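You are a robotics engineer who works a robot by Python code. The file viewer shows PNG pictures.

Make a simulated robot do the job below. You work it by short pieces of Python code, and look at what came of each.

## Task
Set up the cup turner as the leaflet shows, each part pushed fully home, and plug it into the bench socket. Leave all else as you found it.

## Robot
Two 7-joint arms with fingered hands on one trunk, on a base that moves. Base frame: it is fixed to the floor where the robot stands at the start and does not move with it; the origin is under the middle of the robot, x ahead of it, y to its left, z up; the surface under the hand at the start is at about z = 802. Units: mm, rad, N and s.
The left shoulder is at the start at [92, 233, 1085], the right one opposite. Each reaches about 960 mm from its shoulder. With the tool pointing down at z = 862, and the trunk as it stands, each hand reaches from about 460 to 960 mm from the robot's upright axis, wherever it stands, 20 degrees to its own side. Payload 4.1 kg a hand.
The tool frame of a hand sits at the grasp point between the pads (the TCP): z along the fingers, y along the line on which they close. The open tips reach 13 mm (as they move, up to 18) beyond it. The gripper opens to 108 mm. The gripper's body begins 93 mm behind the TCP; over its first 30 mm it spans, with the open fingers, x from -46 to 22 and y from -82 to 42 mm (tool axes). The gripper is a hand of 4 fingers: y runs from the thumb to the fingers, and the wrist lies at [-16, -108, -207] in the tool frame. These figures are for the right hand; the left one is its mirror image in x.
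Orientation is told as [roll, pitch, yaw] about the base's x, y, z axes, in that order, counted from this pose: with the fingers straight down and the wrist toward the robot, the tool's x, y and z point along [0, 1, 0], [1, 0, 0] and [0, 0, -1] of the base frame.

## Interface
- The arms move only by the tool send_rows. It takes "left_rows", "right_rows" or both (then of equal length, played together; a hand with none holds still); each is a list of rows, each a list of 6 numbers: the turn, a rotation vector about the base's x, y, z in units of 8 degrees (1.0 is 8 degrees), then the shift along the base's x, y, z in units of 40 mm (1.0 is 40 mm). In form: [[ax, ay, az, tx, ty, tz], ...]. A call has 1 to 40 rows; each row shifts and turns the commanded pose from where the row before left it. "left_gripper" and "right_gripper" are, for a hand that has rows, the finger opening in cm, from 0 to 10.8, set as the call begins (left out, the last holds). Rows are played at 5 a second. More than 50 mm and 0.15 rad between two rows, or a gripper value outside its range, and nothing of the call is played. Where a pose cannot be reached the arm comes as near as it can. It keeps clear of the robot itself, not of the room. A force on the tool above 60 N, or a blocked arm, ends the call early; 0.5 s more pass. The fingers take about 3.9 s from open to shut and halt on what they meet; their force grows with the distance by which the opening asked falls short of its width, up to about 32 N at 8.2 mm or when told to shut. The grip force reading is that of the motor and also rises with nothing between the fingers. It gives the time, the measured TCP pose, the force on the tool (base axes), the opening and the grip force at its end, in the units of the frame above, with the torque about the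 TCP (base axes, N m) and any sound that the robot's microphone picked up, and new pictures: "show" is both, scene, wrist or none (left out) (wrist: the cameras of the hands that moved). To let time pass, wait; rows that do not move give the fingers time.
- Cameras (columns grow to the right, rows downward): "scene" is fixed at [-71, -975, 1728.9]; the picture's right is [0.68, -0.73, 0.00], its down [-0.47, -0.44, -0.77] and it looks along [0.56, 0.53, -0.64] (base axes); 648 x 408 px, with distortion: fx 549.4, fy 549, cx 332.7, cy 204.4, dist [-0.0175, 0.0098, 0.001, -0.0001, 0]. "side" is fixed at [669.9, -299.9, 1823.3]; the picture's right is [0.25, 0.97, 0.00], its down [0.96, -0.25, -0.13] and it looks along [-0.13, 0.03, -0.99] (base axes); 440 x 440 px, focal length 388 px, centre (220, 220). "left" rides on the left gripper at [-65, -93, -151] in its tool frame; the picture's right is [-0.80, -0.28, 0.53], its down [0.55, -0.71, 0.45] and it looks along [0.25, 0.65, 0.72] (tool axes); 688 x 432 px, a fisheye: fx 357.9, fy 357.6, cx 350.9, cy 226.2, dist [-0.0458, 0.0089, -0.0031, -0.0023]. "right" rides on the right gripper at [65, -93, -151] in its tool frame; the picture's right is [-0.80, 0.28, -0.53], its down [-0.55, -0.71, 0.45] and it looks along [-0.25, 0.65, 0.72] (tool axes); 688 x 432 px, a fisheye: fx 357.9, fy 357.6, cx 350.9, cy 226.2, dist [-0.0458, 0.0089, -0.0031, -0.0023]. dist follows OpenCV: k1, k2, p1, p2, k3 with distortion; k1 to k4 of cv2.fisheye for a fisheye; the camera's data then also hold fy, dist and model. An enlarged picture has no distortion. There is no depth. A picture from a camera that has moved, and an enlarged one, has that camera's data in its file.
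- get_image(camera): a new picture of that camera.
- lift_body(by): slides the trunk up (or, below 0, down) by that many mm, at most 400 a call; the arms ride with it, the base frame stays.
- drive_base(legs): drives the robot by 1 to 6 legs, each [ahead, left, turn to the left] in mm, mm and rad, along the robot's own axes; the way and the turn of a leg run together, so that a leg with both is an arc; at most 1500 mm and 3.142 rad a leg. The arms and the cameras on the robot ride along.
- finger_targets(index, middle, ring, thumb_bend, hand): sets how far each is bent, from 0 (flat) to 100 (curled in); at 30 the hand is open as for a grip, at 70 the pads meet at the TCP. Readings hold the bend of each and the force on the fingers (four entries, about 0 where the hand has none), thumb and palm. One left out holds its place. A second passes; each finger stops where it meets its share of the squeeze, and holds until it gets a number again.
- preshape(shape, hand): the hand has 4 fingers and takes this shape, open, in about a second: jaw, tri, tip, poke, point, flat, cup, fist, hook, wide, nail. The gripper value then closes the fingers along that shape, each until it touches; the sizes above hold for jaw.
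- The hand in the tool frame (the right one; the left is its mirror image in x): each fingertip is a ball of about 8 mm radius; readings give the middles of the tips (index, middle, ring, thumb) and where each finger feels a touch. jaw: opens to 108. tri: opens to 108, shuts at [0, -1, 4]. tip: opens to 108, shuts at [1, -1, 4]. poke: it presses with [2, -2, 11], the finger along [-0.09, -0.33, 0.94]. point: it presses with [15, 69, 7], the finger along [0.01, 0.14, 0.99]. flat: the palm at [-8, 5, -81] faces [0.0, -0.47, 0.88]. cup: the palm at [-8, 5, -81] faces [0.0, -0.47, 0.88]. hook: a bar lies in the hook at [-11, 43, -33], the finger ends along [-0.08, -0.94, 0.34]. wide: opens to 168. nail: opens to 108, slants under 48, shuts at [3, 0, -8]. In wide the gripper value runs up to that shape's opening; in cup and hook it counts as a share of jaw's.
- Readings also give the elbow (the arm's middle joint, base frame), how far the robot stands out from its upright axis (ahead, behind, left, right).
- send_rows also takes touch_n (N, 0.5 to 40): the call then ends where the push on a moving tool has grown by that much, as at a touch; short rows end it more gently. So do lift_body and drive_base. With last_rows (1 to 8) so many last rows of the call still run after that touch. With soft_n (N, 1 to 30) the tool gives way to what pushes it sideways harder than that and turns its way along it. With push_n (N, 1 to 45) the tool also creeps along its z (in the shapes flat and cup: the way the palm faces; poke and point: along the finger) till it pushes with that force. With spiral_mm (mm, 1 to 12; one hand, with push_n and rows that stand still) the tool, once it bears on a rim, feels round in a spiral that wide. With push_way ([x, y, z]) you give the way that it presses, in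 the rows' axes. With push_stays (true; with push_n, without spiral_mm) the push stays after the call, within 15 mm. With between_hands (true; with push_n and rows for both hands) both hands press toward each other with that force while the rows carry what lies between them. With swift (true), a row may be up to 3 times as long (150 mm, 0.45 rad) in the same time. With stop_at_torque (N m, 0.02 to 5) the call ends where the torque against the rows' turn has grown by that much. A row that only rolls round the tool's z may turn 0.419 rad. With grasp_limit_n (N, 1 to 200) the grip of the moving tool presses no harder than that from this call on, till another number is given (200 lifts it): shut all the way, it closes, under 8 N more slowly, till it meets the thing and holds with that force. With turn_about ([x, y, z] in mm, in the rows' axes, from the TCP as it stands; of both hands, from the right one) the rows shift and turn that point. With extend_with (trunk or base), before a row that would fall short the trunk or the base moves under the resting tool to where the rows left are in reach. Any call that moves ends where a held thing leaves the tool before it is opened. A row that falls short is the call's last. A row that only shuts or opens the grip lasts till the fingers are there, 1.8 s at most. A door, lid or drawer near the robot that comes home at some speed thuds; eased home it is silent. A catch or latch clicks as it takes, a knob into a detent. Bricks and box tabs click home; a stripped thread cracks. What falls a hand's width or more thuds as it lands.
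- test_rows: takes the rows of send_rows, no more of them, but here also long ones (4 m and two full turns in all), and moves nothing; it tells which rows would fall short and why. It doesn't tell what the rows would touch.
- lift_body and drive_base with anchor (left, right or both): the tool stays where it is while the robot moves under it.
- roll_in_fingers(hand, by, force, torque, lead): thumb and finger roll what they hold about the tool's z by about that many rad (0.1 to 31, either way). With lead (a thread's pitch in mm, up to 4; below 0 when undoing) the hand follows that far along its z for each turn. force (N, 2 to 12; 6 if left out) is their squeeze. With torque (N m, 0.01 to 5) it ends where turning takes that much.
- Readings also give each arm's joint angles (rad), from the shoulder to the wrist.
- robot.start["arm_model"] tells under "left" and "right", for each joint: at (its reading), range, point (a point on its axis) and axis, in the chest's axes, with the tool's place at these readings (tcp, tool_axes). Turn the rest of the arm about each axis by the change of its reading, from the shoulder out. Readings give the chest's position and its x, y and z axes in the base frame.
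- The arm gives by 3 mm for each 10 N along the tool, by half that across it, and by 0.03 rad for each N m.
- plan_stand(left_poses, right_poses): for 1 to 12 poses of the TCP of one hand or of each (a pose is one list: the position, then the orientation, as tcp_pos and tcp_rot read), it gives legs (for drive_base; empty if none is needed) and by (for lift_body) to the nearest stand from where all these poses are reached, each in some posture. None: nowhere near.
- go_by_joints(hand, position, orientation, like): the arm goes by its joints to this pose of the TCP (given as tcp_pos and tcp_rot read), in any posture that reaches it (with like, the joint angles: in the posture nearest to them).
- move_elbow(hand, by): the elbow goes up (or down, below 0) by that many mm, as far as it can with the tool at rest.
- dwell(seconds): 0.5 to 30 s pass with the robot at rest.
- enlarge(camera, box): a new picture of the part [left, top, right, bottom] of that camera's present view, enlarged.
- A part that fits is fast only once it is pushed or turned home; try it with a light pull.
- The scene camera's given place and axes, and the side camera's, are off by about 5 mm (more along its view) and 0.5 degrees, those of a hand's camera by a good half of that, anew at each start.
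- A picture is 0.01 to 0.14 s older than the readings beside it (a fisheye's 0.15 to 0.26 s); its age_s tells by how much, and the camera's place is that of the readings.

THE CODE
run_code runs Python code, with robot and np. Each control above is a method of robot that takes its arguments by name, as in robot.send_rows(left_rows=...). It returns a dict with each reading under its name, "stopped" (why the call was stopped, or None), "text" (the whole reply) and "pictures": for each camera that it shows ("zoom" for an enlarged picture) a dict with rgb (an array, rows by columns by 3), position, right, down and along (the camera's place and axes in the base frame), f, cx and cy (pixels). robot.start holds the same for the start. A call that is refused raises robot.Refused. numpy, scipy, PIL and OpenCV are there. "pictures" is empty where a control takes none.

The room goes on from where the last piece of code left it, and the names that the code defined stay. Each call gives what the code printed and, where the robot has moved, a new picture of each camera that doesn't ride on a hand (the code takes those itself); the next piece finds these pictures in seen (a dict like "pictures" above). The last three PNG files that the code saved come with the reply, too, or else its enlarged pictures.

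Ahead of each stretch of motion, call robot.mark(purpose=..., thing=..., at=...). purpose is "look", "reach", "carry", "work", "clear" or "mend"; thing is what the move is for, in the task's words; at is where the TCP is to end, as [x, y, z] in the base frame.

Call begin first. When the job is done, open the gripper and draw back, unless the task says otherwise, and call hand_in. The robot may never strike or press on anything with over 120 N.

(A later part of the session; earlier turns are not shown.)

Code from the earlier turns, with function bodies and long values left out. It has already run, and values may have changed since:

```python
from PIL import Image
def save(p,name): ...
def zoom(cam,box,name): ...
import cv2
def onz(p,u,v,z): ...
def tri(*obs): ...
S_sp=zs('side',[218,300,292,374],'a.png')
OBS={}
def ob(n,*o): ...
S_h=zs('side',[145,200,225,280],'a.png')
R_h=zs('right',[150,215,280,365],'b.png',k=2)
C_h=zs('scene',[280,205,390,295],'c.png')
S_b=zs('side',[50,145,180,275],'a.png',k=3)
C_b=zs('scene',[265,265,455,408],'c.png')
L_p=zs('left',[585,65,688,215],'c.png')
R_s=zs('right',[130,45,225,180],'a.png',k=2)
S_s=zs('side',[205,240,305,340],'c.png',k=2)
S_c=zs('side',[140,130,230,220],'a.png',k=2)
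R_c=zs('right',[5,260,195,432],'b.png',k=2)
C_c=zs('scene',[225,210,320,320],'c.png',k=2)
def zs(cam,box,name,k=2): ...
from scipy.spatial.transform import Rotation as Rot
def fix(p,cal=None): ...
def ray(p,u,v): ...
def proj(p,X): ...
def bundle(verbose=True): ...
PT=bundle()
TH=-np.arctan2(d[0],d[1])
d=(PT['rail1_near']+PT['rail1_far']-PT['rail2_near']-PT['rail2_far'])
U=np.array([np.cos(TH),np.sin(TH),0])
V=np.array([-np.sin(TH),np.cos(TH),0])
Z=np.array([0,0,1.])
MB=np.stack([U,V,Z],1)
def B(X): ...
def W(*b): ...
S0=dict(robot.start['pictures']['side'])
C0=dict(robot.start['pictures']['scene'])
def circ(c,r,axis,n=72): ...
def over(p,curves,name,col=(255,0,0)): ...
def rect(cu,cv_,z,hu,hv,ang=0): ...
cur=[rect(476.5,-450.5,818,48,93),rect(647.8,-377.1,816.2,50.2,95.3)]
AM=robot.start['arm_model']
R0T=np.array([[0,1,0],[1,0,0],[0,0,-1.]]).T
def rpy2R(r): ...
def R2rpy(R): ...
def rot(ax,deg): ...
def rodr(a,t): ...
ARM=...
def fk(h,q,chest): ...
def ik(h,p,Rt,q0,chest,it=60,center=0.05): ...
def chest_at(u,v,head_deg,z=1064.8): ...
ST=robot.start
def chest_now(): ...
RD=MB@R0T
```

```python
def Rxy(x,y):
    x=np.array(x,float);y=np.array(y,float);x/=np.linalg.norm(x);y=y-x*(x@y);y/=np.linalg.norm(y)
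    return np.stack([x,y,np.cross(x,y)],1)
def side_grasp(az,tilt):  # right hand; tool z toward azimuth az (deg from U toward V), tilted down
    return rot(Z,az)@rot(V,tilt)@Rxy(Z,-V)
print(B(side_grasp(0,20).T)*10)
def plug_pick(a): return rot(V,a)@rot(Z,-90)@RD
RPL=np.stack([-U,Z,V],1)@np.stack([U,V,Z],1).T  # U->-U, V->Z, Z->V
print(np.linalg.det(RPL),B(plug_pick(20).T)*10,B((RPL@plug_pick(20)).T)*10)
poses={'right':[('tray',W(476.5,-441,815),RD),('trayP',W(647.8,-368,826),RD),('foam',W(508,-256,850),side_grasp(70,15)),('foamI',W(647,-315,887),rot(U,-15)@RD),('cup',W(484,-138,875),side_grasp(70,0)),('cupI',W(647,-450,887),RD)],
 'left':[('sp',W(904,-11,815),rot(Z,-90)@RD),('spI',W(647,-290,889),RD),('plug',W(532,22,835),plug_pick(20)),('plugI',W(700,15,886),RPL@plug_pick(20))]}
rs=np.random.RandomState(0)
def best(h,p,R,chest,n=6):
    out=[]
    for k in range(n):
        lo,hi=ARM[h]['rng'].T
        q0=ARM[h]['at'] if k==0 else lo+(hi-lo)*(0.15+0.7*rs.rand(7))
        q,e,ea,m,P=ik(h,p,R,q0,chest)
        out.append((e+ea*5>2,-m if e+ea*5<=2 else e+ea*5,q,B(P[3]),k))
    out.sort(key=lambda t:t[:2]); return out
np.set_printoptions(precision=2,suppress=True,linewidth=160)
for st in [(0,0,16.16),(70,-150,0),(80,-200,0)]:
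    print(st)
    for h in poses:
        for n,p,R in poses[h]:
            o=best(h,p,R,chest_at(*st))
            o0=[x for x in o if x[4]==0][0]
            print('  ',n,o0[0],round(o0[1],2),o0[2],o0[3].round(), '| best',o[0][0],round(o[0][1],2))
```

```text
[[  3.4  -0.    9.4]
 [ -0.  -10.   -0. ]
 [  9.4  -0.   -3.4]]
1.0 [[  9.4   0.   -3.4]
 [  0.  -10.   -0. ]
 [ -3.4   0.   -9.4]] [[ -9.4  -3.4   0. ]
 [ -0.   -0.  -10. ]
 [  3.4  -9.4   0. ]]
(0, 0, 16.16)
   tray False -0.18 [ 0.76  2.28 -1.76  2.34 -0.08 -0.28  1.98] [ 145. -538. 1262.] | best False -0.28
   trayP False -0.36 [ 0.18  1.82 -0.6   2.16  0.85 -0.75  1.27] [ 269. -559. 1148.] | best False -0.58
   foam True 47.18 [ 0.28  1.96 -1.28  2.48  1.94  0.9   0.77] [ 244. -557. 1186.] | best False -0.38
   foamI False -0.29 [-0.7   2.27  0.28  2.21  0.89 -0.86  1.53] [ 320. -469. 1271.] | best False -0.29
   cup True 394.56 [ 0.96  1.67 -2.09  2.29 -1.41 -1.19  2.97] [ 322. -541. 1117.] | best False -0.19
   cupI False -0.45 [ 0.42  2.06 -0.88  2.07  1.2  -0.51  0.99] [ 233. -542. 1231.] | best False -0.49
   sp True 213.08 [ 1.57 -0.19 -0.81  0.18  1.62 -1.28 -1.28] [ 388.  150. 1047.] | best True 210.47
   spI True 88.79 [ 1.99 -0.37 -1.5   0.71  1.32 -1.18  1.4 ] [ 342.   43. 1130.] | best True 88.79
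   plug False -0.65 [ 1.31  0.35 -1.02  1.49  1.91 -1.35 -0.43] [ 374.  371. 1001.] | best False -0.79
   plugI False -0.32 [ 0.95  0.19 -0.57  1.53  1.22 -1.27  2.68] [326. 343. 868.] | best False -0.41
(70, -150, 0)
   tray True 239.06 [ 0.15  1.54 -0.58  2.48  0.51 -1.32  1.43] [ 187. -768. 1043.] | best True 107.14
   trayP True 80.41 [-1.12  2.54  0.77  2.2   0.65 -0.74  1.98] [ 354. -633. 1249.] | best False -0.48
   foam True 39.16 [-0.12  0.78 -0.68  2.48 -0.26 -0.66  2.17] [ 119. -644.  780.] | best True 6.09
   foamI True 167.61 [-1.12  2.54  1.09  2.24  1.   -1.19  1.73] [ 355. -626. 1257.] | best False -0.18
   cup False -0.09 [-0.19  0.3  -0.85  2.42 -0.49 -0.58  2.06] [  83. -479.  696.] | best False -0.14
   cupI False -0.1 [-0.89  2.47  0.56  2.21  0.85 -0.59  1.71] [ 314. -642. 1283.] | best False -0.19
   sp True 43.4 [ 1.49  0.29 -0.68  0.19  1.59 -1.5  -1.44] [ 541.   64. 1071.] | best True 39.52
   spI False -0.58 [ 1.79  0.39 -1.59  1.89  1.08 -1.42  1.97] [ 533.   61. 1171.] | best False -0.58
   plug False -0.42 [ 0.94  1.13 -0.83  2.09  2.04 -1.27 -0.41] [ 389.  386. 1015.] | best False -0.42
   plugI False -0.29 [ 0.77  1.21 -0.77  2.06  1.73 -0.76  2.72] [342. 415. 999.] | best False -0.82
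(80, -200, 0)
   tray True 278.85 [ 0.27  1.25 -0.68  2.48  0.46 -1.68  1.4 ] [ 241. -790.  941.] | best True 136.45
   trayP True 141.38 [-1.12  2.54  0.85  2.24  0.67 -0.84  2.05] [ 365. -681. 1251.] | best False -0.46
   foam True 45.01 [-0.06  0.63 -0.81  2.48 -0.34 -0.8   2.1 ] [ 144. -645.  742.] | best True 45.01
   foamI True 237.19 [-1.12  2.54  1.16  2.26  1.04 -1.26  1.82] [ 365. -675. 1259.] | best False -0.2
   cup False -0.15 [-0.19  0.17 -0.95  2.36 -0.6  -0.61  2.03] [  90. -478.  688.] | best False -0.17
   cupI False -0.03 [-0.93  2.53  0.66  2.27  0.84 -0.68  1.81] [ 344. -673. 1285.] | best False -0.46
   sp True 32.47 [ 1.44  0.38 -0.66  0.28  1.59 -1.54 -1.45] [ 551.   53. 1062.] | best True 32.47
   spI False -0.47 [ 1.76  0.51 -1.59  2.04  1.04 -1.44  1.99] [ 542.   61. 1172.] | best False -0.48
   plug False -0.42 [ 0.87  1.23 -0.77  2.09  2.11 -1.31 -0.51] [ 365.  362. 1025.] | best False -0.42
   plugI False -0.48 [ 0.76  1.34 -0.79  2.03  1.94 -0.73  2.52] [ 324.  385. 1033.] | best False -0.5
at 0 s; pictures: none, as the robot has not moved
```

```python
def chain(h,seq,q,chest,n=6,verbose=True):
    # follow straight lines through poses, as rows would
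    x,R,_,_=fk(h,q,chest); out=[]
    for name,p,Rt in seq:
        rv=Rot.from_matrix(Rt@R.T).as_rotvec(); worst=0;mm=9
        for s in np.linspace(0,1,n+1)[1:]:
            q,e,ea,m,P=ik(h,x+(p-x)*s,Rot.from_rotvec(rv*s).as_matrix()@R,q,chest,it=20)
            worst=max(worst,e+5*ea);mm=min(mm,m)
        x,R=p,Rt; out.append((name,worst,mm,q.copy(),B(P[3])))
        if verbose: print('  %-7s err %.0f marg %.2f'%(name,worst,mm),q,B(P[3]).round())
    return out
def seqL(t=20,a=20):
    Rs=rot(V,-t)@rot(Z,-90)@RD
    return [('spUp',W(904,-11,960),Rs),('sp',W(904,-11,815),Rs),('spUp',W(850,-11,1000),Rs),('spI',W(647,-290,889),rot(Z,90)@Rs),('plug',W(532,22,835),plug_pick(a))]
def seqR(az=60,t=15):
    return [('up',W(600,-400,950),RD),('foam',W(508,-256,850),side_grasp(az,t)),('foamI',W(647,-380,887),rot(U,-t)@RD),('cup',W(484,-138,875),side_grasp(az,t)),('cupI',W(647,-470,887),rot(U,-t)@RD)]
for st in [(40,-40,-20),(60,-60,-25),(60,-20,-35),(80,-80,-20),(60,-120,-20)]:
    print(st); ch=chest_at(*st)
    chain('left',seqL(),ARM['left']['at'],ch); chain('right',seqR(),np.array([0.18,1.82,-0.6,2.16,0.85,-0.75,1.27]),ch)
print([B(onz(S0,*uv,250)).round() for uv in[(185,97),(193,135),(300,140),(314,113),(295,62)]])
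```

```text
(40, -40, -20)
  spUp    err 0 marg 0.58 [ 1.34  1.05 -0.99  1.28  1.76 -1.09 -0.86] [ 564.  281. 1103.]
  sp      err 0 marg 0.93 [ 1.05  0.93 -0.84  1.29  1.56 -1.   -0.91] [ 557.  279. 1002.]
  spUp    err 0 marg 0.80 [ 1.24  1.11 -0.77  1.54  1.64 -1.21 -0.66] [ 551.  314. 1090.]
  spI     err 0 marg 0.39 [ 1.86  0.35 -1.74  1.58  1.36 -1.62  1.81] [ 533.  -17. 1191.]
  plug    err 0 marg 0.14 [ 1.17  1.49 -1.25  2.26  2.13 -0.82 -0.35] [ 471.  423. 1125.]
  up      err 0 marg 0.24 [ 1.28  1.05 -1.03  2.08  1.11 -1.3   0.98] [ 228. -625. 1087.]
  foam    err 0 marg 0.14 [ 0.15  0.62 -0.66  2.36  0.17 -0.68  1.85] [  30. -509.  752.]
  foamI   err 0 marg 0.16 [ 1.38  0.87 -1.32  1.95  0.85 -1.35  1.04] [ 293. -580. 1084.]
  cup     err 0 marg 0.06 [ 0.21  0.39 -0.92  2.44 -0.17 -0.97  1.96] [  78. -433.  714.]
  cupI    err 0 marg 0.06 [ 1.28  0.99 -1.22  1.89  0.88 -1.25  0.84] [ 248. -613. 1071.]
(60, -60, -25)
  spUp    err 0 marg 0.54 [ 1.25  1.28 -0.99  1.49  1.81 -1.03 -0.8 ] [ 575.  300. 1115.]
  sp      err 0 marg 0.99 [ 0.92  1.16 -0.82  1.5   1.6  -0.92 -0.84] [ 571.  300. 1016.]
  spUp    err 0 marg 0.80 [ 1.1   1.32 -0.69  1.71  1.69 -1.17 -0.62] [ 560.  327. 1096.]
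  spI     err 0 marg 0.37 [ 1.89  0.51 -1.79  1.8   1.39 -1.63  1.95] [ 573.  -27. 1215.]
  plug    err 21 marg 0.03 [ 1.18  1.7  -1.35  2.37  2.2  -0.74 -0.43] [ 474.  410. 1160.]
  up      err 0 marg 0.20 [ 1.36  0.95 -1.1   2.09  1.1  -1.3   1.03] [ 237. -638. 1094.]
  foam    err 0 marg 0.13 [ 0.2   0.56 -0.77  2.36  0.13 -0.72  1.85] [  37. -511.  742.]
  foamI   err 0 marg 0.15 [ 1.45  0.76 -1.37  1.96  0.86 -1.35  1.08] [ 302. -590. 1091.]
  cup     err 0 marg 0.07 [ 0.23  0.31 -1.03  2.42 -0.21 -0.99  1.94] [  82. -430.  708.]
  cupI    err 0 marg 0.06 [ 1.35  0.88 -1.28  1.9   0.87 -1.27  0.89] [ 257. -626. 1075.]
(60, -20, -35)
  spUp    err 0 marg 0.48 [ 1.17  1.52 -1.02  1.62  1.84 -0.93 -0.72] [ 590.  323. 1138.]
  sp      err 0 marg 0.87 [ 0.8   1.39 -0.85  1.63  1.64 -0.78 -0.73] [ 593.  325. 1051.]
  spUp    err 0 marg 0.70 [ 0.93  1.55 -0.61  1.82  1.73 -1.08 -0.54] [ 575.  349. 1119.]
  spI     err 0 marg 0.33 [ 1.86  0.64 -1.82  1.84  1.42 -1.66  2.01] [ 595.  -31. 1217.]
  plug    err 78 marg 0.03 [ 1.18  1.88 -1.43  2.46  2.19 -0.63 -0.4 ] [ 501.  410. 1184.]
  up      err 0 marg 0.21 [ 1.43  0.77 -1.13  1.89  1.14 -1.23  0.86] [ 201. -587. 1093.]
  foam    err 0 marg 0.26 [ 0.35  0.51 -0.8   2.26  0.38 -0.68  1.69] [  16. -474.  752.]
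  foamI   err 0 marg 0.28 [ 1.49  0.58 -1.37  1.77  0.89 -1.25  0.93] [ 260. -542. 1086.]
  cup     err 0 marg 0.16 [ 0.33  0.3  -1.02  2.36  0.01 -0.91  1.85] [  52. -404.  719.]
  cupI    err 0 marg 0.17 [ 1.43  0.69 -1.32  1.69  0.93 -1.16  0.73] [ 226. -571. 1078.]
(80, -80, -20)
  spUp    err 0 marg 0.55 [ 1.28  1.22 -0.99  1.51  1.8  -1.04 -0.79] [ 576.  301. 1112.]
  sp      err 0 marg 0.98 [ 0.97  1.09 -0.85  1.52  1.59 -0.94 -0.83] [ 571.  300. 1012.]
  spUp    err 0 marg 0.78 [ 1.15  1.26 -0.73  1.73  1.69 -1.18 -0.61] [ 561.  327. 1095.]
  spI     err 0 marg 0.38 [ 1.93  0.44 -1.78  1.83  1.4  -1.61  1.97] [ 575.  -31. 1223.]
  plug    err 35 marg 0.03 [ 1.21  1.64 -1.35  2.38  2.18 -0.76 -0.42] [ 471.  412. 1153.]
  up      err 0 marg 0.15 [ 1.3   1.07 -1.06  2.24  1.08 -1.35  1.14] [ 265. -666. 1094.]
  foam    err 8 marg 0.03 [ 0.1   0.61 -0.78  2.45 -0.04 -0.74  1.95] [  51. -536.  744.]
  foamI   err 0 marg 0.05 [ 1.43  0.87 -1.38  2.11  0.84 -1.42  1.2 ] [ 335. -617. 1099.]
  cup     err 37 marg 0.03 [ 0.16  0.33 -1.08  2.48 -0.36 -1.04  1.99] [ 103. -445.  702.]
  cupI    err 49 marg 0.03 [ 1.28  1.01 -1.25  2.07  0.84 -1.34  0.98] [ 281. -657. 1075.]
(60, -120, -20)
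  spUp    err 0 marg 0.55 [ 1.25  1.22 -0.94  1.4   1.84 -1.1  -0.92] [ 553.  265. 1107.]
  sp      err 0 marg 0.92 [ 0.93  1.09 -0.76  1.41  1.64 -1.01 -0.98] [ 548.  263. 1004.]
  spUp    err 0 marg 0.78 [ 1.11  1.27 -0.66  1.64  1.73 -1.23 -0.74] [ 536.  294. 1088.]
  spI     err 0 marg 0.36 [ 1.88  0.55 -1.77  1.91  1.34 -1.63  1.95] [ 572.  -28. 1216.]
  plug    err 15 marg 0.03 [ 1.16  1.7  -1.31  2.29  2.3  -0.85 -0.6 ] [ 432.  385. 1157.]
  up      err 0 marg 0.14 [ 1.39  0.97 -1.14  2.2   1.06 -1.36  1.21] [ 282. -683. 1104.]
  foam    err 0 marg 0.06 [ 0.15  0.48 -0.84  2.4  -0.1  -0.82  1.93] [  65. -538.  723.]
  foamI   err 0 marg 0.09 [ 1.48  0.76 -1.41  2.04  0.86 -1.44  1.23] [ 347. -626. 1101.]
  cup     err 0 marg 0.07 [ 0.19  0.21 -1.11  2.39 -0.4  -1.07  1.98] [ 110. -444.  695.]
  cupI    err 0 marg 0.05 [ 1.34  0.91 -1.29  2.02  0.84 -1.37  1.04] [ 296. -673. 1077.]
[array([  -5., -271.,  250.]), array([ 162., -231.,  250.]), array([171., 219., 250.]), array([ 51., 278., 250.]), array([-178.,  197.,  250.])]
at 0 s; pictures: none, as the robot has not moved
```

```python
def seqL(t=10,a=20):
    Rs=rot(V,-t)@rot(Z,-90)@RD
    Rp=plug_pick(a)
    return [('spUp',W(904,-11,940),Rs),('sp',W(904,-11,815),Rs),('spUp',W(860,-11,980),Rs),('spI',W(647,-290,889),rot(Z,90)@Rs),('plug',W(532,22,835),Rp),('plugM',W(600,22,930),rot(V+Z,-90)@Rp),('plugI',W(700,15,886),RPL@Rp)]
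def seqR(az=60,t=12):
    return [('tray',W(476.5,-441,815),RD),('trayP',W(647.8,-368,826),RD),('up',W(600,-400,950),RD),('foam',W(508,-256,855),side_grasp(az,t)),('foamI',W(647,-380,887),rot(U,-t)@RD),('cup',W(484,-138,875),side_grasp(az,5)),('cupI',W(647,-470,887),rot(U,-5)@RD)]
for st in [(0,0,-25),(10,-20,-22),(10,-40,-18),(0,-50,-25)]:
    print(st); ch=chest_at(*st)
    chain('left',seqL(),ARM['left']['at'],ch); chain('right',seqR(),ARM['right']['at'],ch)
```

```text
(0, 0, -25)
  spUp    err 0 marg 0.60 [ 1.39  0.87 -0.89  0.78  1.79 -1.32 -1.04] [ 561.  207. 1100.]
  sp      err 0 marg 0.70 [ 1.18  0.77 -0.71  0.78  1.62 -1.24 -1.11] [ 557.  203. 1018.]
  spUp    err 0 marg 0.64 [ 1.3   0.99 -0.75  1.14  1.7  -1.37 -0.79] [ 554.  261. 1090.]
  spI     err 0 marg 0.40 [ 1.7   0.47 -1.59  1.54  1.18 -1.61  1.81] [ 529.   29. 1147.]
  plug    err 0 marg 0.25 [ 1.09  1.48 -1.16  2.17  2.12 -0.86 -0.32] [ 469.  427. 1112.]
  plugM   err 0 marg 0.09 [ 1.07  1.54 -0.88  2.42  1.62 -1.06 -1.25] [ 453.  442. 1129.]
  plugI   err 0 marg 0.06 [ 1.16  1.63 -1.56  2.19  1.26 -0.17 -2.91] [ 434.  459. 1138.]
  tray    err 133 marg 0.03 [-1.12  2.54  0.71  1.98  0.53 -0.3   1.71] [  53. -559. 1248.]
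  trayP   err 426 marg 0.03 [-1.12  2.54  0.89  1.73  0.88 -0.34  1.56] [  55. -556. 1252.]
  up      err 393 marg 0.03 [-1.12  2.54  1.18  1.75  1.48 -0.62  0.91] [  58. -551. 1259.]
  foam    err 644 marg 0.03 [-1.12  2.54  1.01  2.21 -0.76 -1.03  2.97] [  57. -554. 1255.]
  foamI   err 558 marg 0.03 [-1.12  2.54  1.05  1.77  1.07 -0.66  1.27] [  57. -553. 1256.]
  cup     err 708 marg 0.03 [-1.12  2.54  0.99  2.48 -0.59 -1.6   2.97] [  56. -554. 1254.]
  cupI    err 555 marg 0.03 [-1.03  2.54  0.46  1.6   0.66 -0.01  1.88] [  44. -554. 1261.]
(10, -20, -22)
  spUp    err 0 marg 0.61 [ 1.4   0.84 -0.89  0.8   1.79 -1.33 -1.04] [ 561.  205. 1099.]
  sp      err 0 marg 0.69 [ 1.19  0.75 -0.72  0.8   1.62 -1.24 -1.11] [ 556.  202. 1016.]
  spUp    err 0 marg 0.64 [ 1.31  0.96 -0.76  1.15  1.72 -1.37 -0.8 ] [ 552.  258. 1090.]
  spI     err 0 marg 0.40 [ 1.72  0.45 -1.6   1.58  1.18 -1.6   1.83] [ 533.   29. 1153.]
  plug    err 0 marg 0.24 [ 1.1   1.45 -1.16  2.17  2.12 -0.88 -0.34] [ 463.  424. 1109.]
  plugM   err 0 marg 0.08 [ 1.08  1.52 -0.88  2.43  1.64 -1.06 -1.27] [ 445.  439. 1127.]
  plugI   err 17 marg 0.03 [ 1.23  1.6  -1.61  2.2   1.37 -0.17 -2.97] [ 428.  453. 1142.]
  tray    err 80 marg 0.03 [-1.12  2.54  0.67  2.06  0.46 -0.36  1.79] [  91. -576. 1247.]
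  trayP   err 376 marg 0.03 [-1.12  2.54  0.88  1.78  0.85 -0.38  1.62] [  94. -572. 1252.]
  up      err 341 marg 0.03 [-1.12  2.54  1.16  1.83  1.42 -0.64  1.01] [  96. -567. 1259.]
  foam    err 618 marg 0.03 [-1.12  2.54  0.94  2.27 -0.75 -1.13  2.97] [  95. -571. 1253.]
  foamI   err 523 marg 0.03 [-1.12  2.54  1.05  1.82  1.05 -0.7   1.31] [  96. -569. 1256.]
  cup     err 757 marg 0.03 [-1.12  2.54  1.    2.48 -0.52 -1.77  2.97] [  95. -570. 1254.]
  cupI    err 531 marg 0.03 [-1.02  2.54  0.53  1.7   1.   -0.13  1.53] [  83. -569. 1265.]
(10, -40, -18)
  spUp    err 0 marg 0.56 [ 1.47  0.71 -0.87  0.6   1.77 -1.38 -1.16] [ 549.  166. 1108.]
  sp      err 0 marg 0.57 [ 1.27  0.62 -0.69  0.6   1.59 -1.29 -1.24] [ 546.  163. 1029.]
  spUp    err 0 marg 0.61 [ 1.36  0.87 -0.76  1.06  1.71 -1.4  -0.87] [ 541.  239. 1092.]
  spI     err 0 marg 0.41 [ 1.73  0.41 -1.58  1.58  1.17 -1.59  1.8 ] [ 523.   29. 1150.]
  plug    err 0 marg 0.27 [ 1.11  1.38 -1.13  2.13  2.12 -0.94 -0.37] [ 447.  419. 1097.]
  plugM   err 0 marg 0.12 [ 1.1   1.45 -0.88  2.39  1.66 -1.09 -1.33] [ 430.  434. 1118.]
  plugI   err 88 marg 0.03 [ 1.    1.52 -1.26  2.15  1.57 -0.33 -2.97] [ 406.  456. 1104.]
  tray    err 30 marg 0.03 [-1.12  2.54  0.62  2.14  0.41 -0.42  1.85] [ 129. -590. 1246.]
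  trayP   err 328 marg 0.03 [-1.12  2.54  0.87  1.82  0.83 -0.42  1.66] [ 132. -585. 1251.]
  up      err 292 marg 0.03 [-1.12  2.54  1.12  1.89  1.36 -0.66  1.1 ] [ 134. -581. 1258.]
  foam    err 599 marg 0.03 [-1.12  2.54  0.89  2.32 -0.73 -1.24  2.97] [ 133. -585. 1252.]
  foamI   err 496 marg 0.03 [-1.12  2.54  1.04  1.85  1.04 -0.74  1.34] [ 134. -582. 1256.]
  cup     err 820 marg 0.03 [-1.12  2.54  1.04  2.48 -0.45 -1.98  2.97] [ 134. -582. 1256.]
  cupI    err 513 marg 0.03 [-1.12  2.54  0.9   1.7   1.29 -0.45  1.08] [ 133. -584. 1252.]
(0, -50, -25)
  spUp    err 0 marg 0.58 [ 1.35  0.96 -0.87  0.82  1.82 -1.35 -1.07] [ 557.  192. 1099.]
  sp      err 0 marg 0.67 [ 1.13  0.86 -0.69  0.83  1.66 -1.27 -1.15] [ 553.  189. 1016.]
  spUp    err 0 marg 0.62 [ 1.25  1.07 -0.72  1.16  1.75 -1.39 -0.85] [ 545.  244. 1090.]
  spI     err 0 marg 0.39 [ 1.69  0.6  -1.6   1.72  1.16 -1.62  1.86] [ 544.   28. 1155.]
  plug    err 0 marg 0.20 [ 1.05  1.59 -1.15  2.16  2.23 -0.88 -0.48] [ 441.  404. 1129.]
  plugM   err 0 marg 0.08 [ 0.94  1.69 -0.78  2.44  1.73 -0.99 -1.4 ] [ 409.  426. 1150.]
  plugI   err 127 marg 0.03 [ 0.37  1.61 -0.59  2.17  1.66 -0.43 -2.97] [ 388.  451. 1080.]
  tray    err 162 marg 0.03 [-1.12  2.54  0.77  2.07  0.51 -0.41  1.78] [  54. -608. 1249.]
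  trayP   err 451 marg 0.03 [-1.12  2.54  0.94  1.81  0.81 -0.44  1.68] [  56. -605. 1253.]
  up      err 419 marg 0.03 [-1.12  2.54  1.21  1.83  1.37 -0.66  1.08] [  58. -600. 1260.]
  foam    err 637 marg 0.03 [-1.12  2.54  1.    2.3  -0.65 -1.16  2.97] [  57. -604. 1255.]
  foamI   err 529 marg 0.03 [-1.12  2.54  1.1   1.84  1.02 -0.74  1.37] [  57. -602. 1257.]
  cup     err 896 marg 0.03 [-1.12  2.54  1.12  2.48 -0.37 -1.98  2.97] [  57. -602. 1258.]
  cupI    err 562 marg 0.03 [-1.12  2.54  0.89  1.69  1.22 -0.4   1.2 ] [  55. -606. 1252.]
at 0 s; pictures: none, as the robot has not moved
```

```python
def pose(h): return np.array(ST[h+'_tcp_pos'],float),rpy2R(ST[h+'_tcp_rot'])
def dense_path(p0,R0_,wps,blend=30):
    # polyline in pose space, smoothed; returns arc param, positions, rotations
    Ps=[np.array(p0,float)];Q=[Rot.from_matrix(R0_).as_quat()]
    p,R=np.array(p0,float),R0_
    for pt,Rt in wps:
        Rt=R if Rt is None else Rt
        rv=Rot.from_matrix(Rt@R.T).as_rotvec(); L=max(np.linalg.norm(pt-p),np.linalg.norm(rv)*300,1e-6)
        n=max(int(np.ceil(L/1.0)),2)
        for s in np.linspace(0,1,n+1)[1:]:
            Ps.append(p+(pt-p)*s); q=Rot.from_matrix(Rot.from_rotvec(rv*s).as_matrix()@R).as_quat()
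            Q.append(q if q@Q[-1]>0 else -q)
        p,R=np.array(pt,float),Rt
    A=np.hstack([np.array(Ps),np.array(Q)]);N=len(A);S=A.copy()
    for i in range(N):
        w=min(int(blend),i,N-1-i); S[i]=A[i-w:i+w+1].mean(0)
    Rs=Rot.from_quat(S[:,3:])
    ds=np.maximum(np.linalg.norm(np.diff(S[:,:3],axis=0),axis=1),300*(Rs[1:]*Rs[:-1].inv()).magnitude())
    return np.concatenate([[0],np.cumsum(ds+1e-9)]),S
def plan(h,wps,vmax=36,acc=10,vend=5,blend=30,start=None,n=None):
    p0,R0_=start or pose(h)
    s,S=dense_path(p0,R0_,wps,blend); L=s[-1]
    def prof(k): return np.array([min(vmax,acc*(i+1),vend+0.7*acc*(k-1-i)) for i in range(k)],float)
    k=1
    while prof(k).sum()<L:k+=1
    if n: k=max(k,n)
    v=prof(k); t=np.concatenate([[0],np.cumsum(v)])*L/v.sum()
    T=np.stack([np.interp(t,s,S[:,j]) for j in range(7)],1); Rs=Rot.from_quat(T[:,3:])
    rows=np.hstack([(Rs[1:]*Rs[:-1].inv()).as_rotvec()/np.radians(8),np.diff(T[:,:3],axis=0)/40])
    return rows.tolist()
def rep(h):
    p,R=pose(h)
    print(h,'bench',B(p).round(1),'rot rel RD',np.degrees(B(Rot.from_matrix(R@RD.T).as_rotvec())).round(1),'F',B(ST[h+'_wrist_force']).round(1),'T',B(ST[h+'_wrist_torque']).round(2),'w',ST[h+'_grip_width'],'gf',ST[h+'_grip_force'],'ff',ST[h+'_finger forces'],'\n   q',ST[h+'_joint angles'],'elbow',B(ST[h+'_elbow']).round(),'tips',ST[h+'_fingertips'],'stopped',ST['stopped'],'t',ST['clock'])
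def do(r,*hs):
    global ST
    ST=r
    for h in hs: rep(h)
    extra=[l for l in r['text'].split('\n') if l.split(':')[0] not in robot.start]
    if extra: print('   >>',' | '.join(extra)[:900])
    return r
def send(h,rows,grip=None,**kw):
    a={h+'_rows':rows}
    if grip is not None:a[h+'_gripper']=grip
    return do(robot.send_rows(**a,**kw),h)
def test(h,rows):
    r=robot.test_rows(**{h+'_rows':rows}); print(len(rows),r['text']); return r
rows=plan('right',[(W(476.5,-441,900),RD),(W(476.5,-441,815),RD),(W(476.5,-441,860),RD),(W(647.8,-368,860),RD),(W(647.8,-368,826),RD)])
r=test('right',rows); print(r.keys())
```

```text
20 every row is in reach
right fingertips at the last pose, as now bent (base frame): [[579.0, -541.0, 823.0], [575.0, -560.0, 823.0], [570.0, -577.0, 827.0], [457.0, -523.0, 825.0]]
dict_keys(['stopped', 'text', 'every row is in reach', 'right fingertips at the last pose, as now bent (base frame)', 'pictures'])
at 0 s; pictures: scene, side
```

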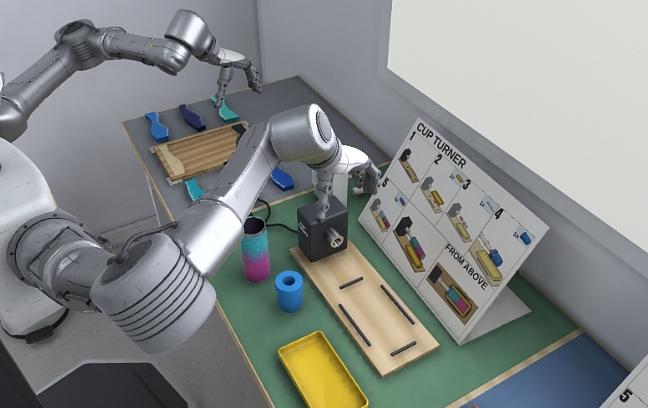

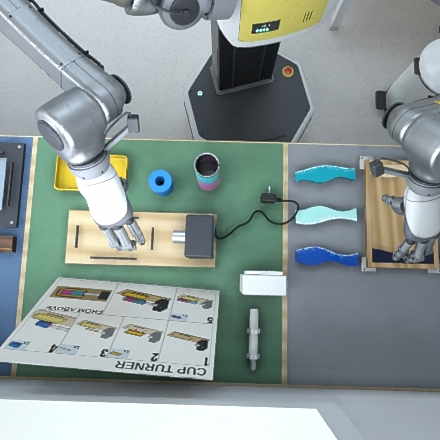

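```python
RT=rot(V,-1.0)@RD
robot.mark(purpose='reach',thing='drip tray',at=W(476.5,-443,816.5).round(1).tolist())
rows=plan('right',[(W(476.5,-443,880),RT),(W(476.5,-443,845),RT)])
r=send('right',rows)
R1=robot.get_image(camera='right')['pictures']['right'];R1['cam']='right'
over(R1,[rect(476.5,-450.5,817.5,48,93.3),rect(647.8,-377.1,816.2,50.2,95.3)],'a.png')
p=zs('scene',[240,280,420,408],'b.png')
```

```text
right bench [ 475.6 -442.7  846.4] rot rel RD [-0.1 -0.9  0. ] F [-0.6  0.5  0.1] T [-0.03  0.01  0.01] w 107.9 gf 0.0 ff [0.1, 0.0, 0.1, 0.1, 0.0, 0.0] 
   q [1.058, 2.396, -1.887, 2.468, 0.435, -0.382, 1.419] elbow [  94. -541. 1247.] tips [[8.9, 61.1, 4.1], [-10.2, 62.5, 4.2], [-28.1, 61.4, 0.0], [-6.7, -60.6, 1.7]] stopped None t 3.6
   >> right joints allow a turn about the tool's z of: [0.175, -6.283]
at 4 s; pictures: scene, side, a.png, b.png
```

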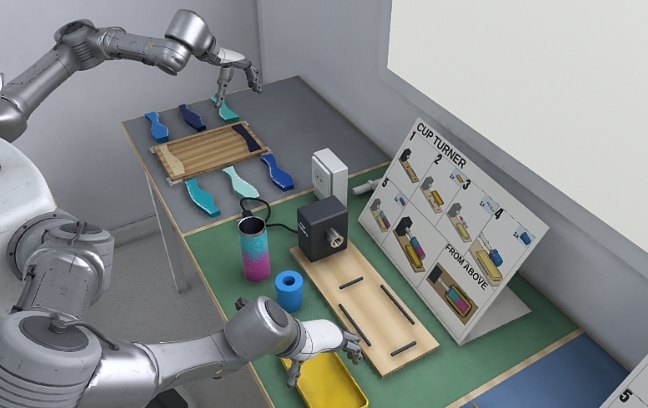

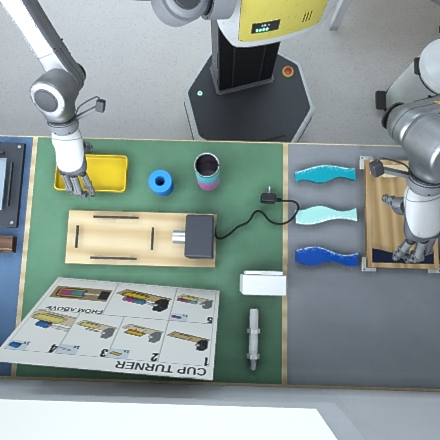

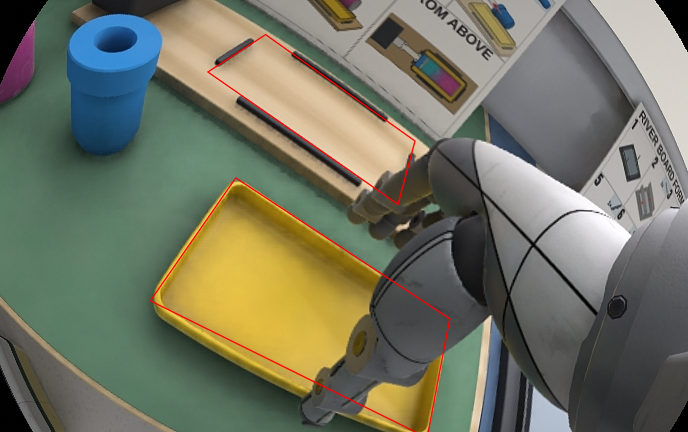

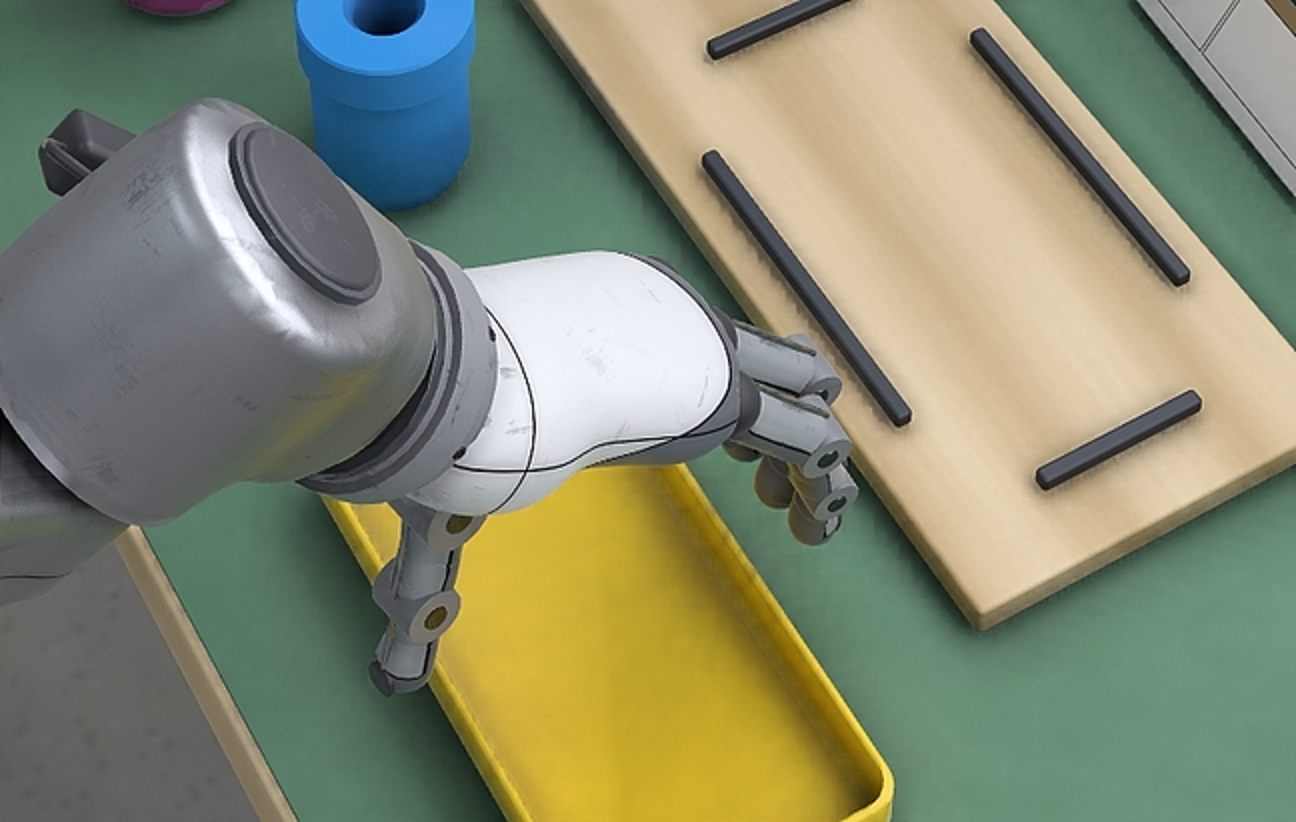

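```python
R_2=zs('right',[200,20,420,200],'a.png')
R_3=zs('right',[60,10,260,210],'b.png')
C_s=zs('scene',[235,140,385,240],'c.png')
for n in ['rail1_near','rail1_far','railF_+','railF_-','railN_+','railN_-','foam_top']: print(n,proj(R_2,PT[n]),proj(R_3,PT[n]))
for n in ['hole+','hole-','pin_up','pin_lo','A_n-','mint_far']: print(n,proj(C_s,PT[n]))
```

```text
rail1_near [[184.65 431.58]] [[1182.3   714.71]]
rail1_far [[384.8  305.26]] [[1309.43  634.47]]
railF_+ [[643.92 420.04]] [[1474.02  707.38]]
railF_- [[1163.66  841.96]] [[1804.15  975.38]]
railN_+ [[345.39 686.44]] [[1284.39  876.59]]
railN_- [[1023.54 1182.94]] [[1715.15 1191.96]]
foam_top [[-718.83   66.61]] [[608.41 482.88]]
hole+ [[709.4 301.9]]
hole- [[739.52 335.07]]
pin_up [[ 46.13 660.71]]
pin_lo [[ 53.11 708.17]]
A_n- [[1149.66  363.64]]
mint_far [[233.79 463.53]]
at 4 s; pictures: a.png, b.png, c.png
```

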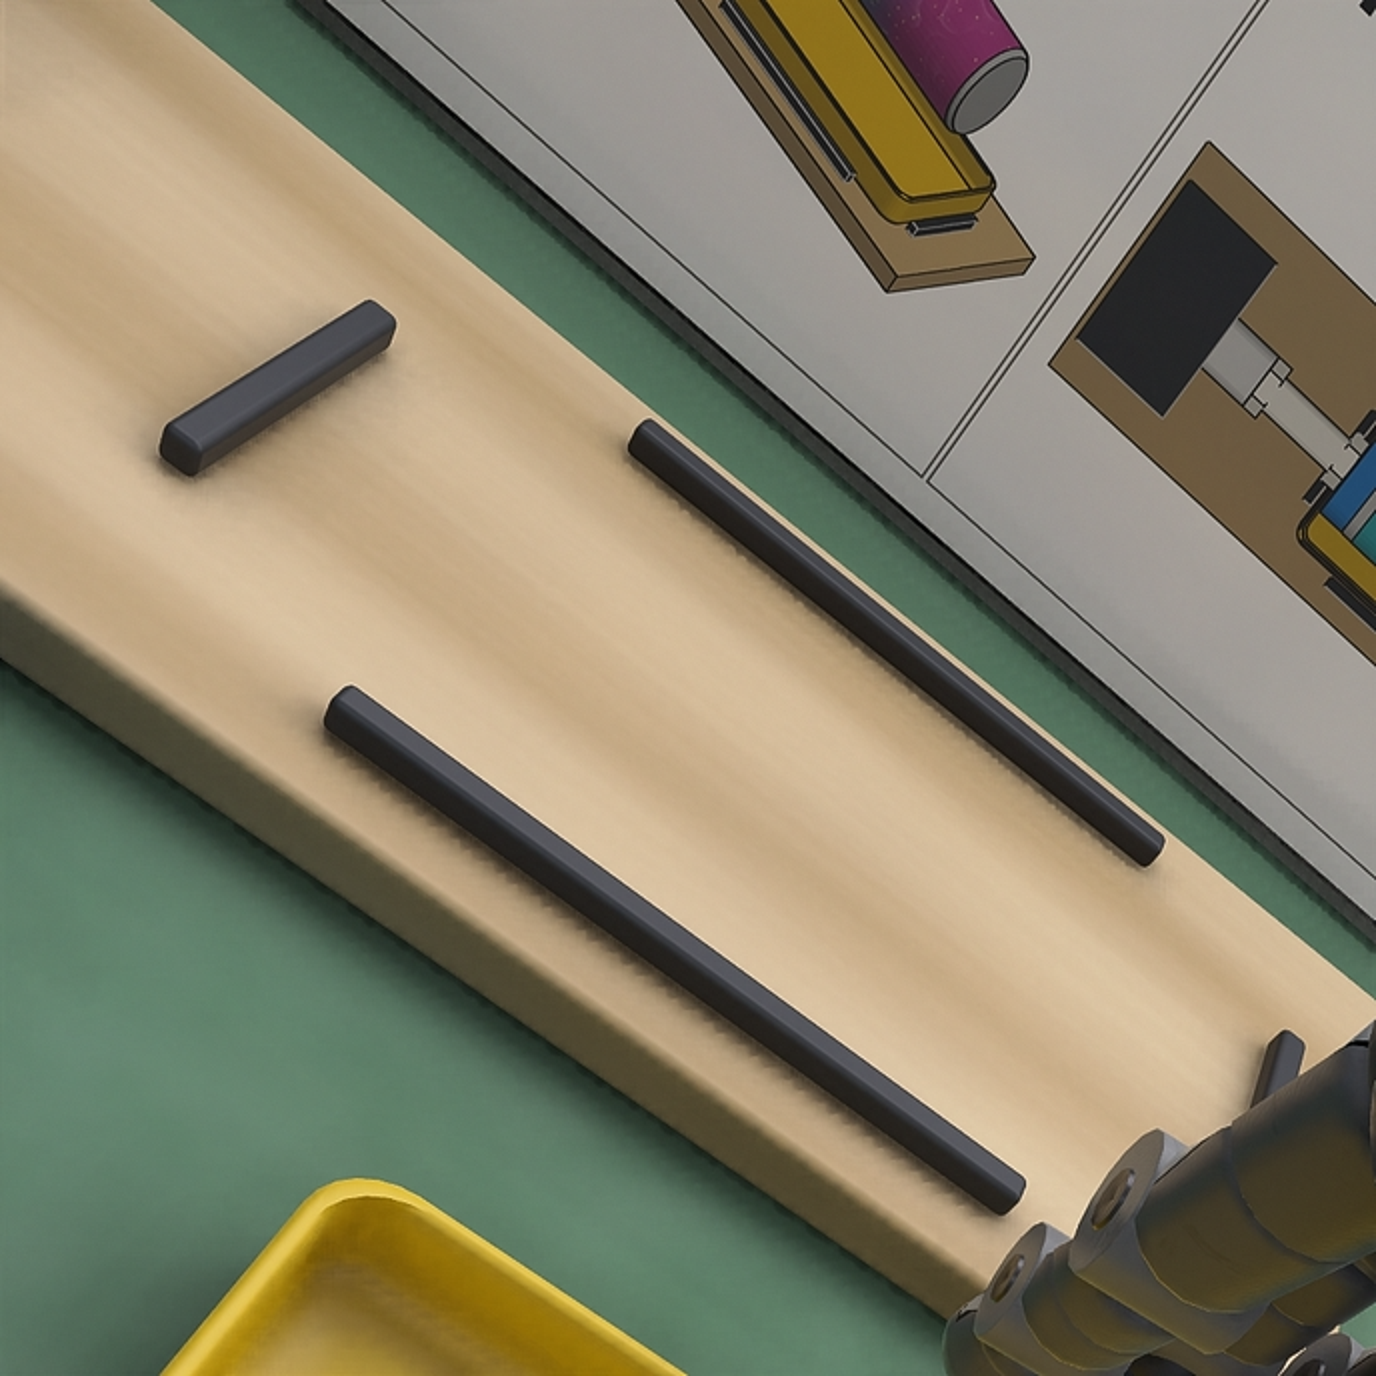

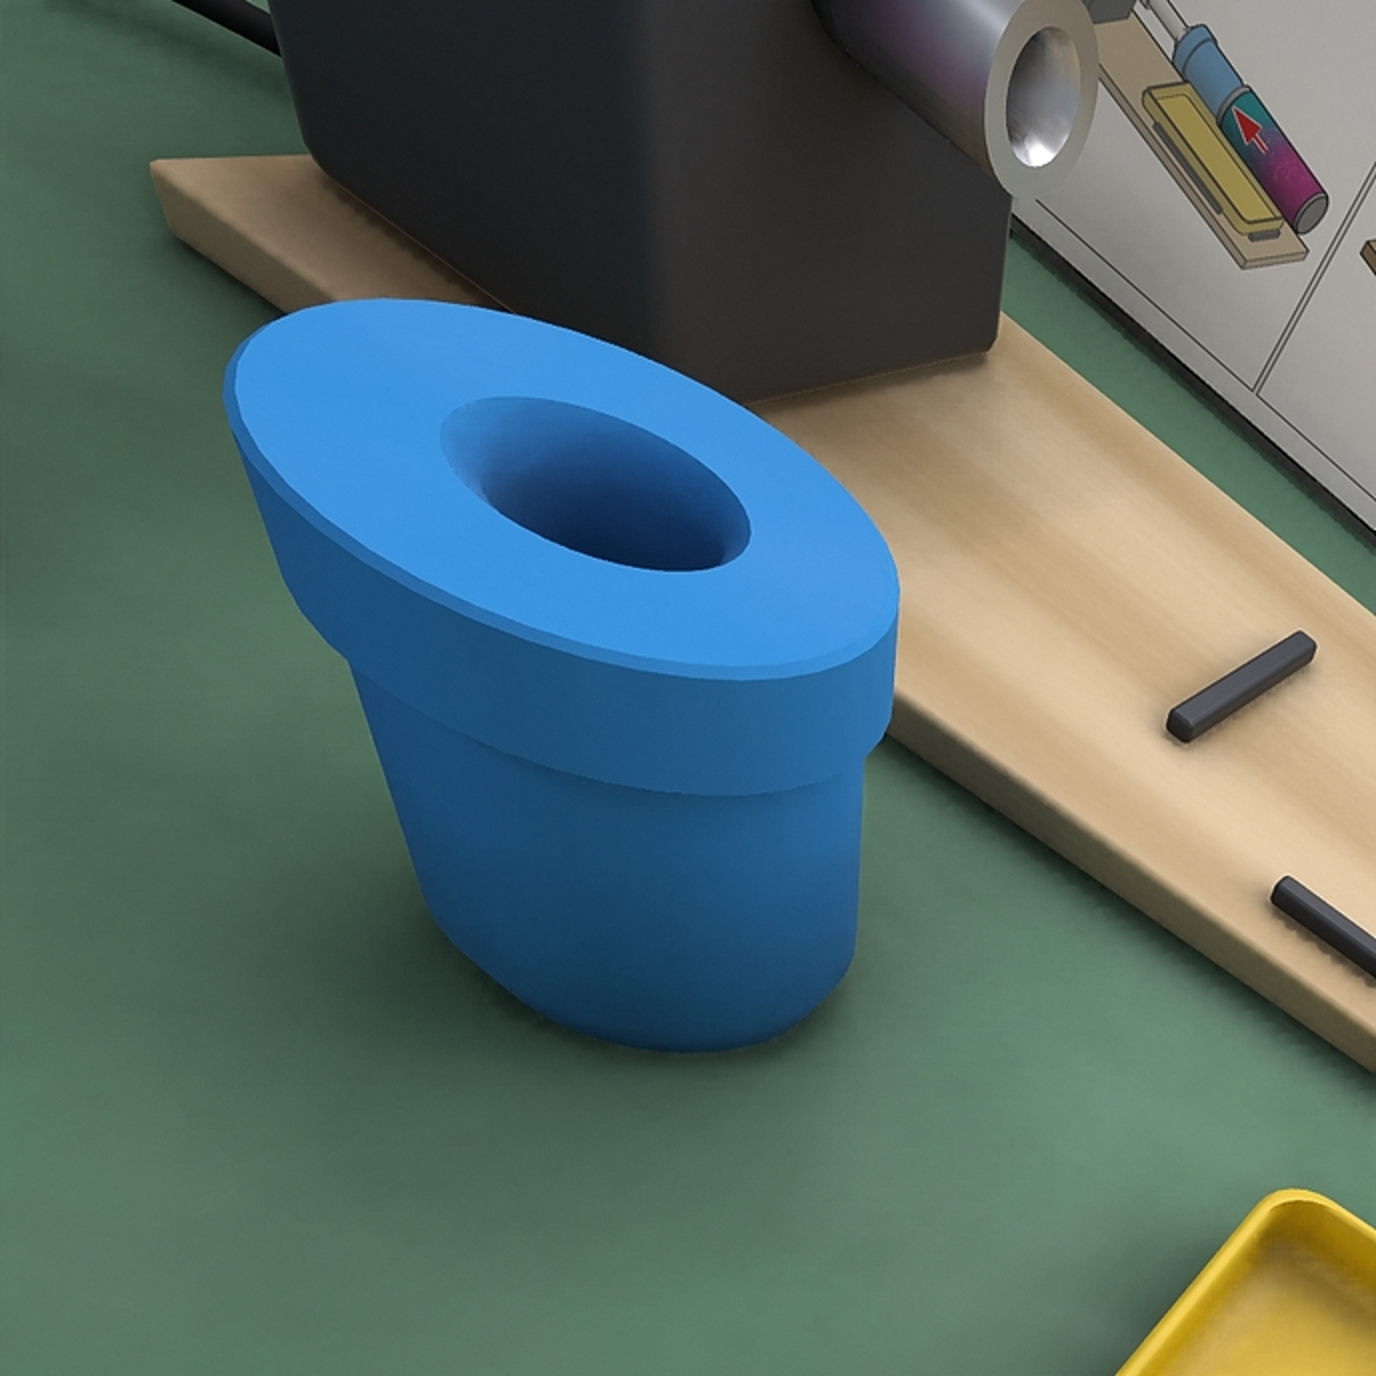

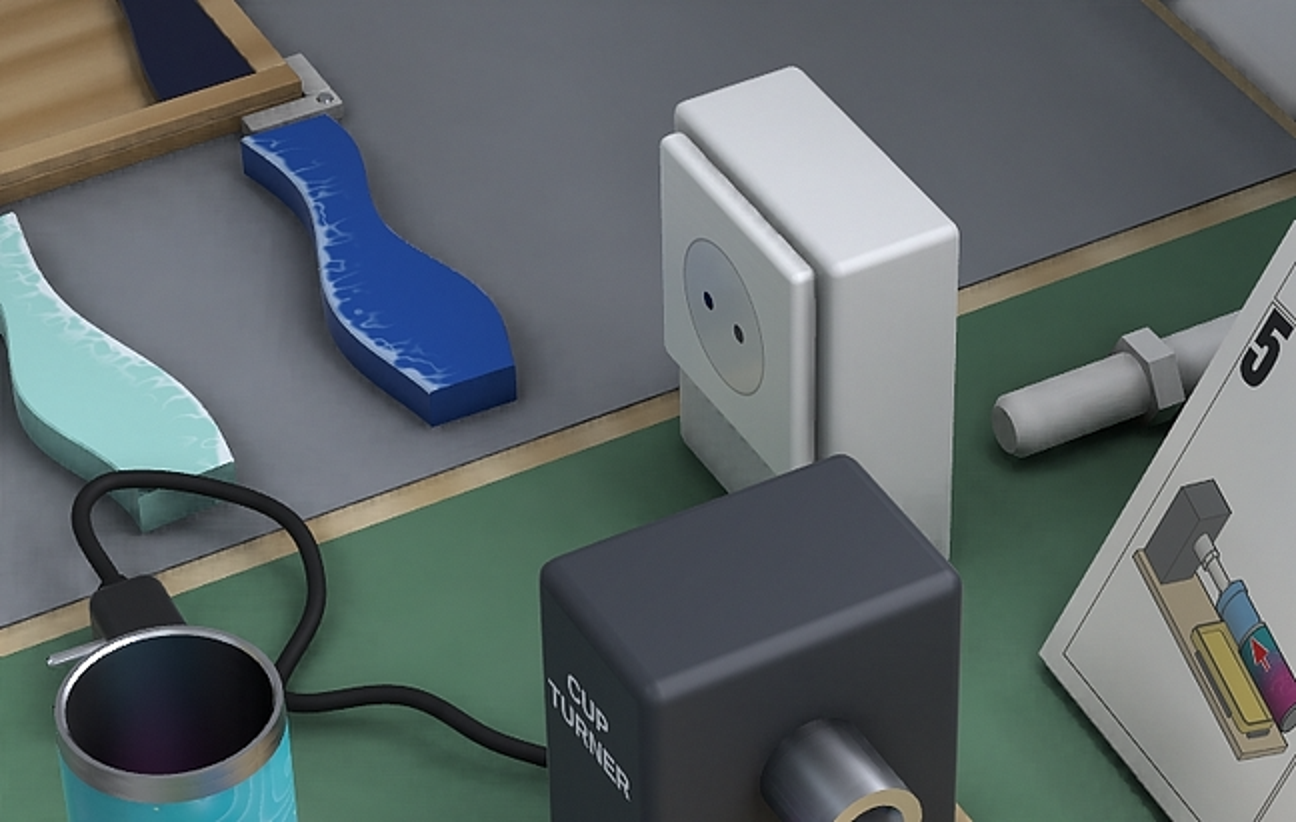

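```python
def add(n,*o): OBS[n]=tuple(OBS.get(n,()))+o
add('rail1_near',(R_2,183,433));add('rail1_far',(R_2,384,308));add('railF_+',(R_2,645,423));add('railF_-',(R_2,1159,842));add('railN_+',(R_2,345,689));add('railN_-',(R_2,1019,1186))
add('hub',(R_3,1043,96));add('board_n+',(R_3,147,160));add('hole+',(C_s,708.5,301));add('hole-',(C_s,739,334));add('pin_up',(C_s,47,661));add('A_n-',(C_s,1149,364));add('mint_far',(C_s,234,462))
PT=bundle(False)
for n in ['hub','hole+','hole-','board_n+','A_n-','rail1_near','rail2_far','railF_+','railN_-','foam_top']: print(n,B(PT[n]))
r=send('right',plan('right',[(W(476.5,-443,816.0),RT)],vmax=12,vend=3),touch_n=8)
r=send('right',[[0]*6]*6,grip=8.4,grasp_limit_n=14)
p=zs('scene',[240,300,410,408],'a.png')
R_t=zs('right',[120,130,480,432],'b.png')
```

```text
side [ 1.54 -0.4   2.32 -3.36 -0.12 -0.15]
scene [ -0.78  -0.23  -1.48  -9.73  -3.57 -11.07]
right [ 0.36 -0.14  1.91 -3.04  0.32  2.11]
left [-0.36 -0.38 -0.32 -0.17  0.26  0.75]
hub [ 647.93 -215.29  886.59]
hole+ [723.85  11.62 886.29]
hole- [723.85  -7.42 886.3 ]
board_n+ [ 578.75 -113.32  809.37]
A_n- [868.96 -18.82 826.3 ]
rail1_near [ 618.97 -278.58  815.76]
rail2_far [ 677.82 -475.1   815.5 ]
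railF_+ [ 701.77 -317.71  815.48]
railN_- [ 595.1  -436.52  815.16]
foam_top [ 508.6  -255.85  875.84]
right bench [ 474.6 -442.8  815.3] rot rel RD [-0.  -0.8 -0.1] F [ 0.8  0.6 -0.7] T [ 0.04 -0.01  0.03] w 107.9 gf 0.0 ff [0.0, 0.0, 0.0, 0.0, 0.0, 0.1] 
   q [1.185, 2.344, -2.079, 2.426, 0.269, -0.403, 1.508] elbow [ 105. -555. 1225.] tips [[8.9, 61.1, 4.1], [-10.2, 62.5, 4.2], [-28.1, 61.4, 0.0], [-6.7, -60.6, 1.7]] stopped None t 5.4
   >> right joints allow a turn about the tool's z of: [0.349, -6.283]
right bench [ 475.1 -442.8  815.2] rot rel RD [-0.1 -1.2 -0.1] F [ 0.3 -0.1  0.6] T [ 0.04 -0.02 -0.03] w 99.4 gf 14.1 ff [7.8, 2.8, 2.3, 0.0, 12.6, 0.0] 
   q [1.199, 2.346, -2.094, 2.426, 0.25, -0.405, 1.517] elbow [ 105. -552. 1222.] tips [[8.6, 55.5, 5.1], [-10.1, 55.0, 4.3], [-28.3, 54.7, 0.2], [-6.9, -55.0, 3.2]] stopped None t 7.5
   >> left_mean force: [0.03, -0.15, 0.08] | right_mean force: [0.03, -0.01, 0.0] | right_touch: [[8.9, 49.8, -5.2], [-10.2, 48.6, 4.4], [-28.4, 48.9, -0.4], [-5.8, -47.1, -6.2]] | right joints allow a turn about the tool's z of: [0.349, -6.283]
at 8 s; pictures: scene, side, a.png, b.png
```

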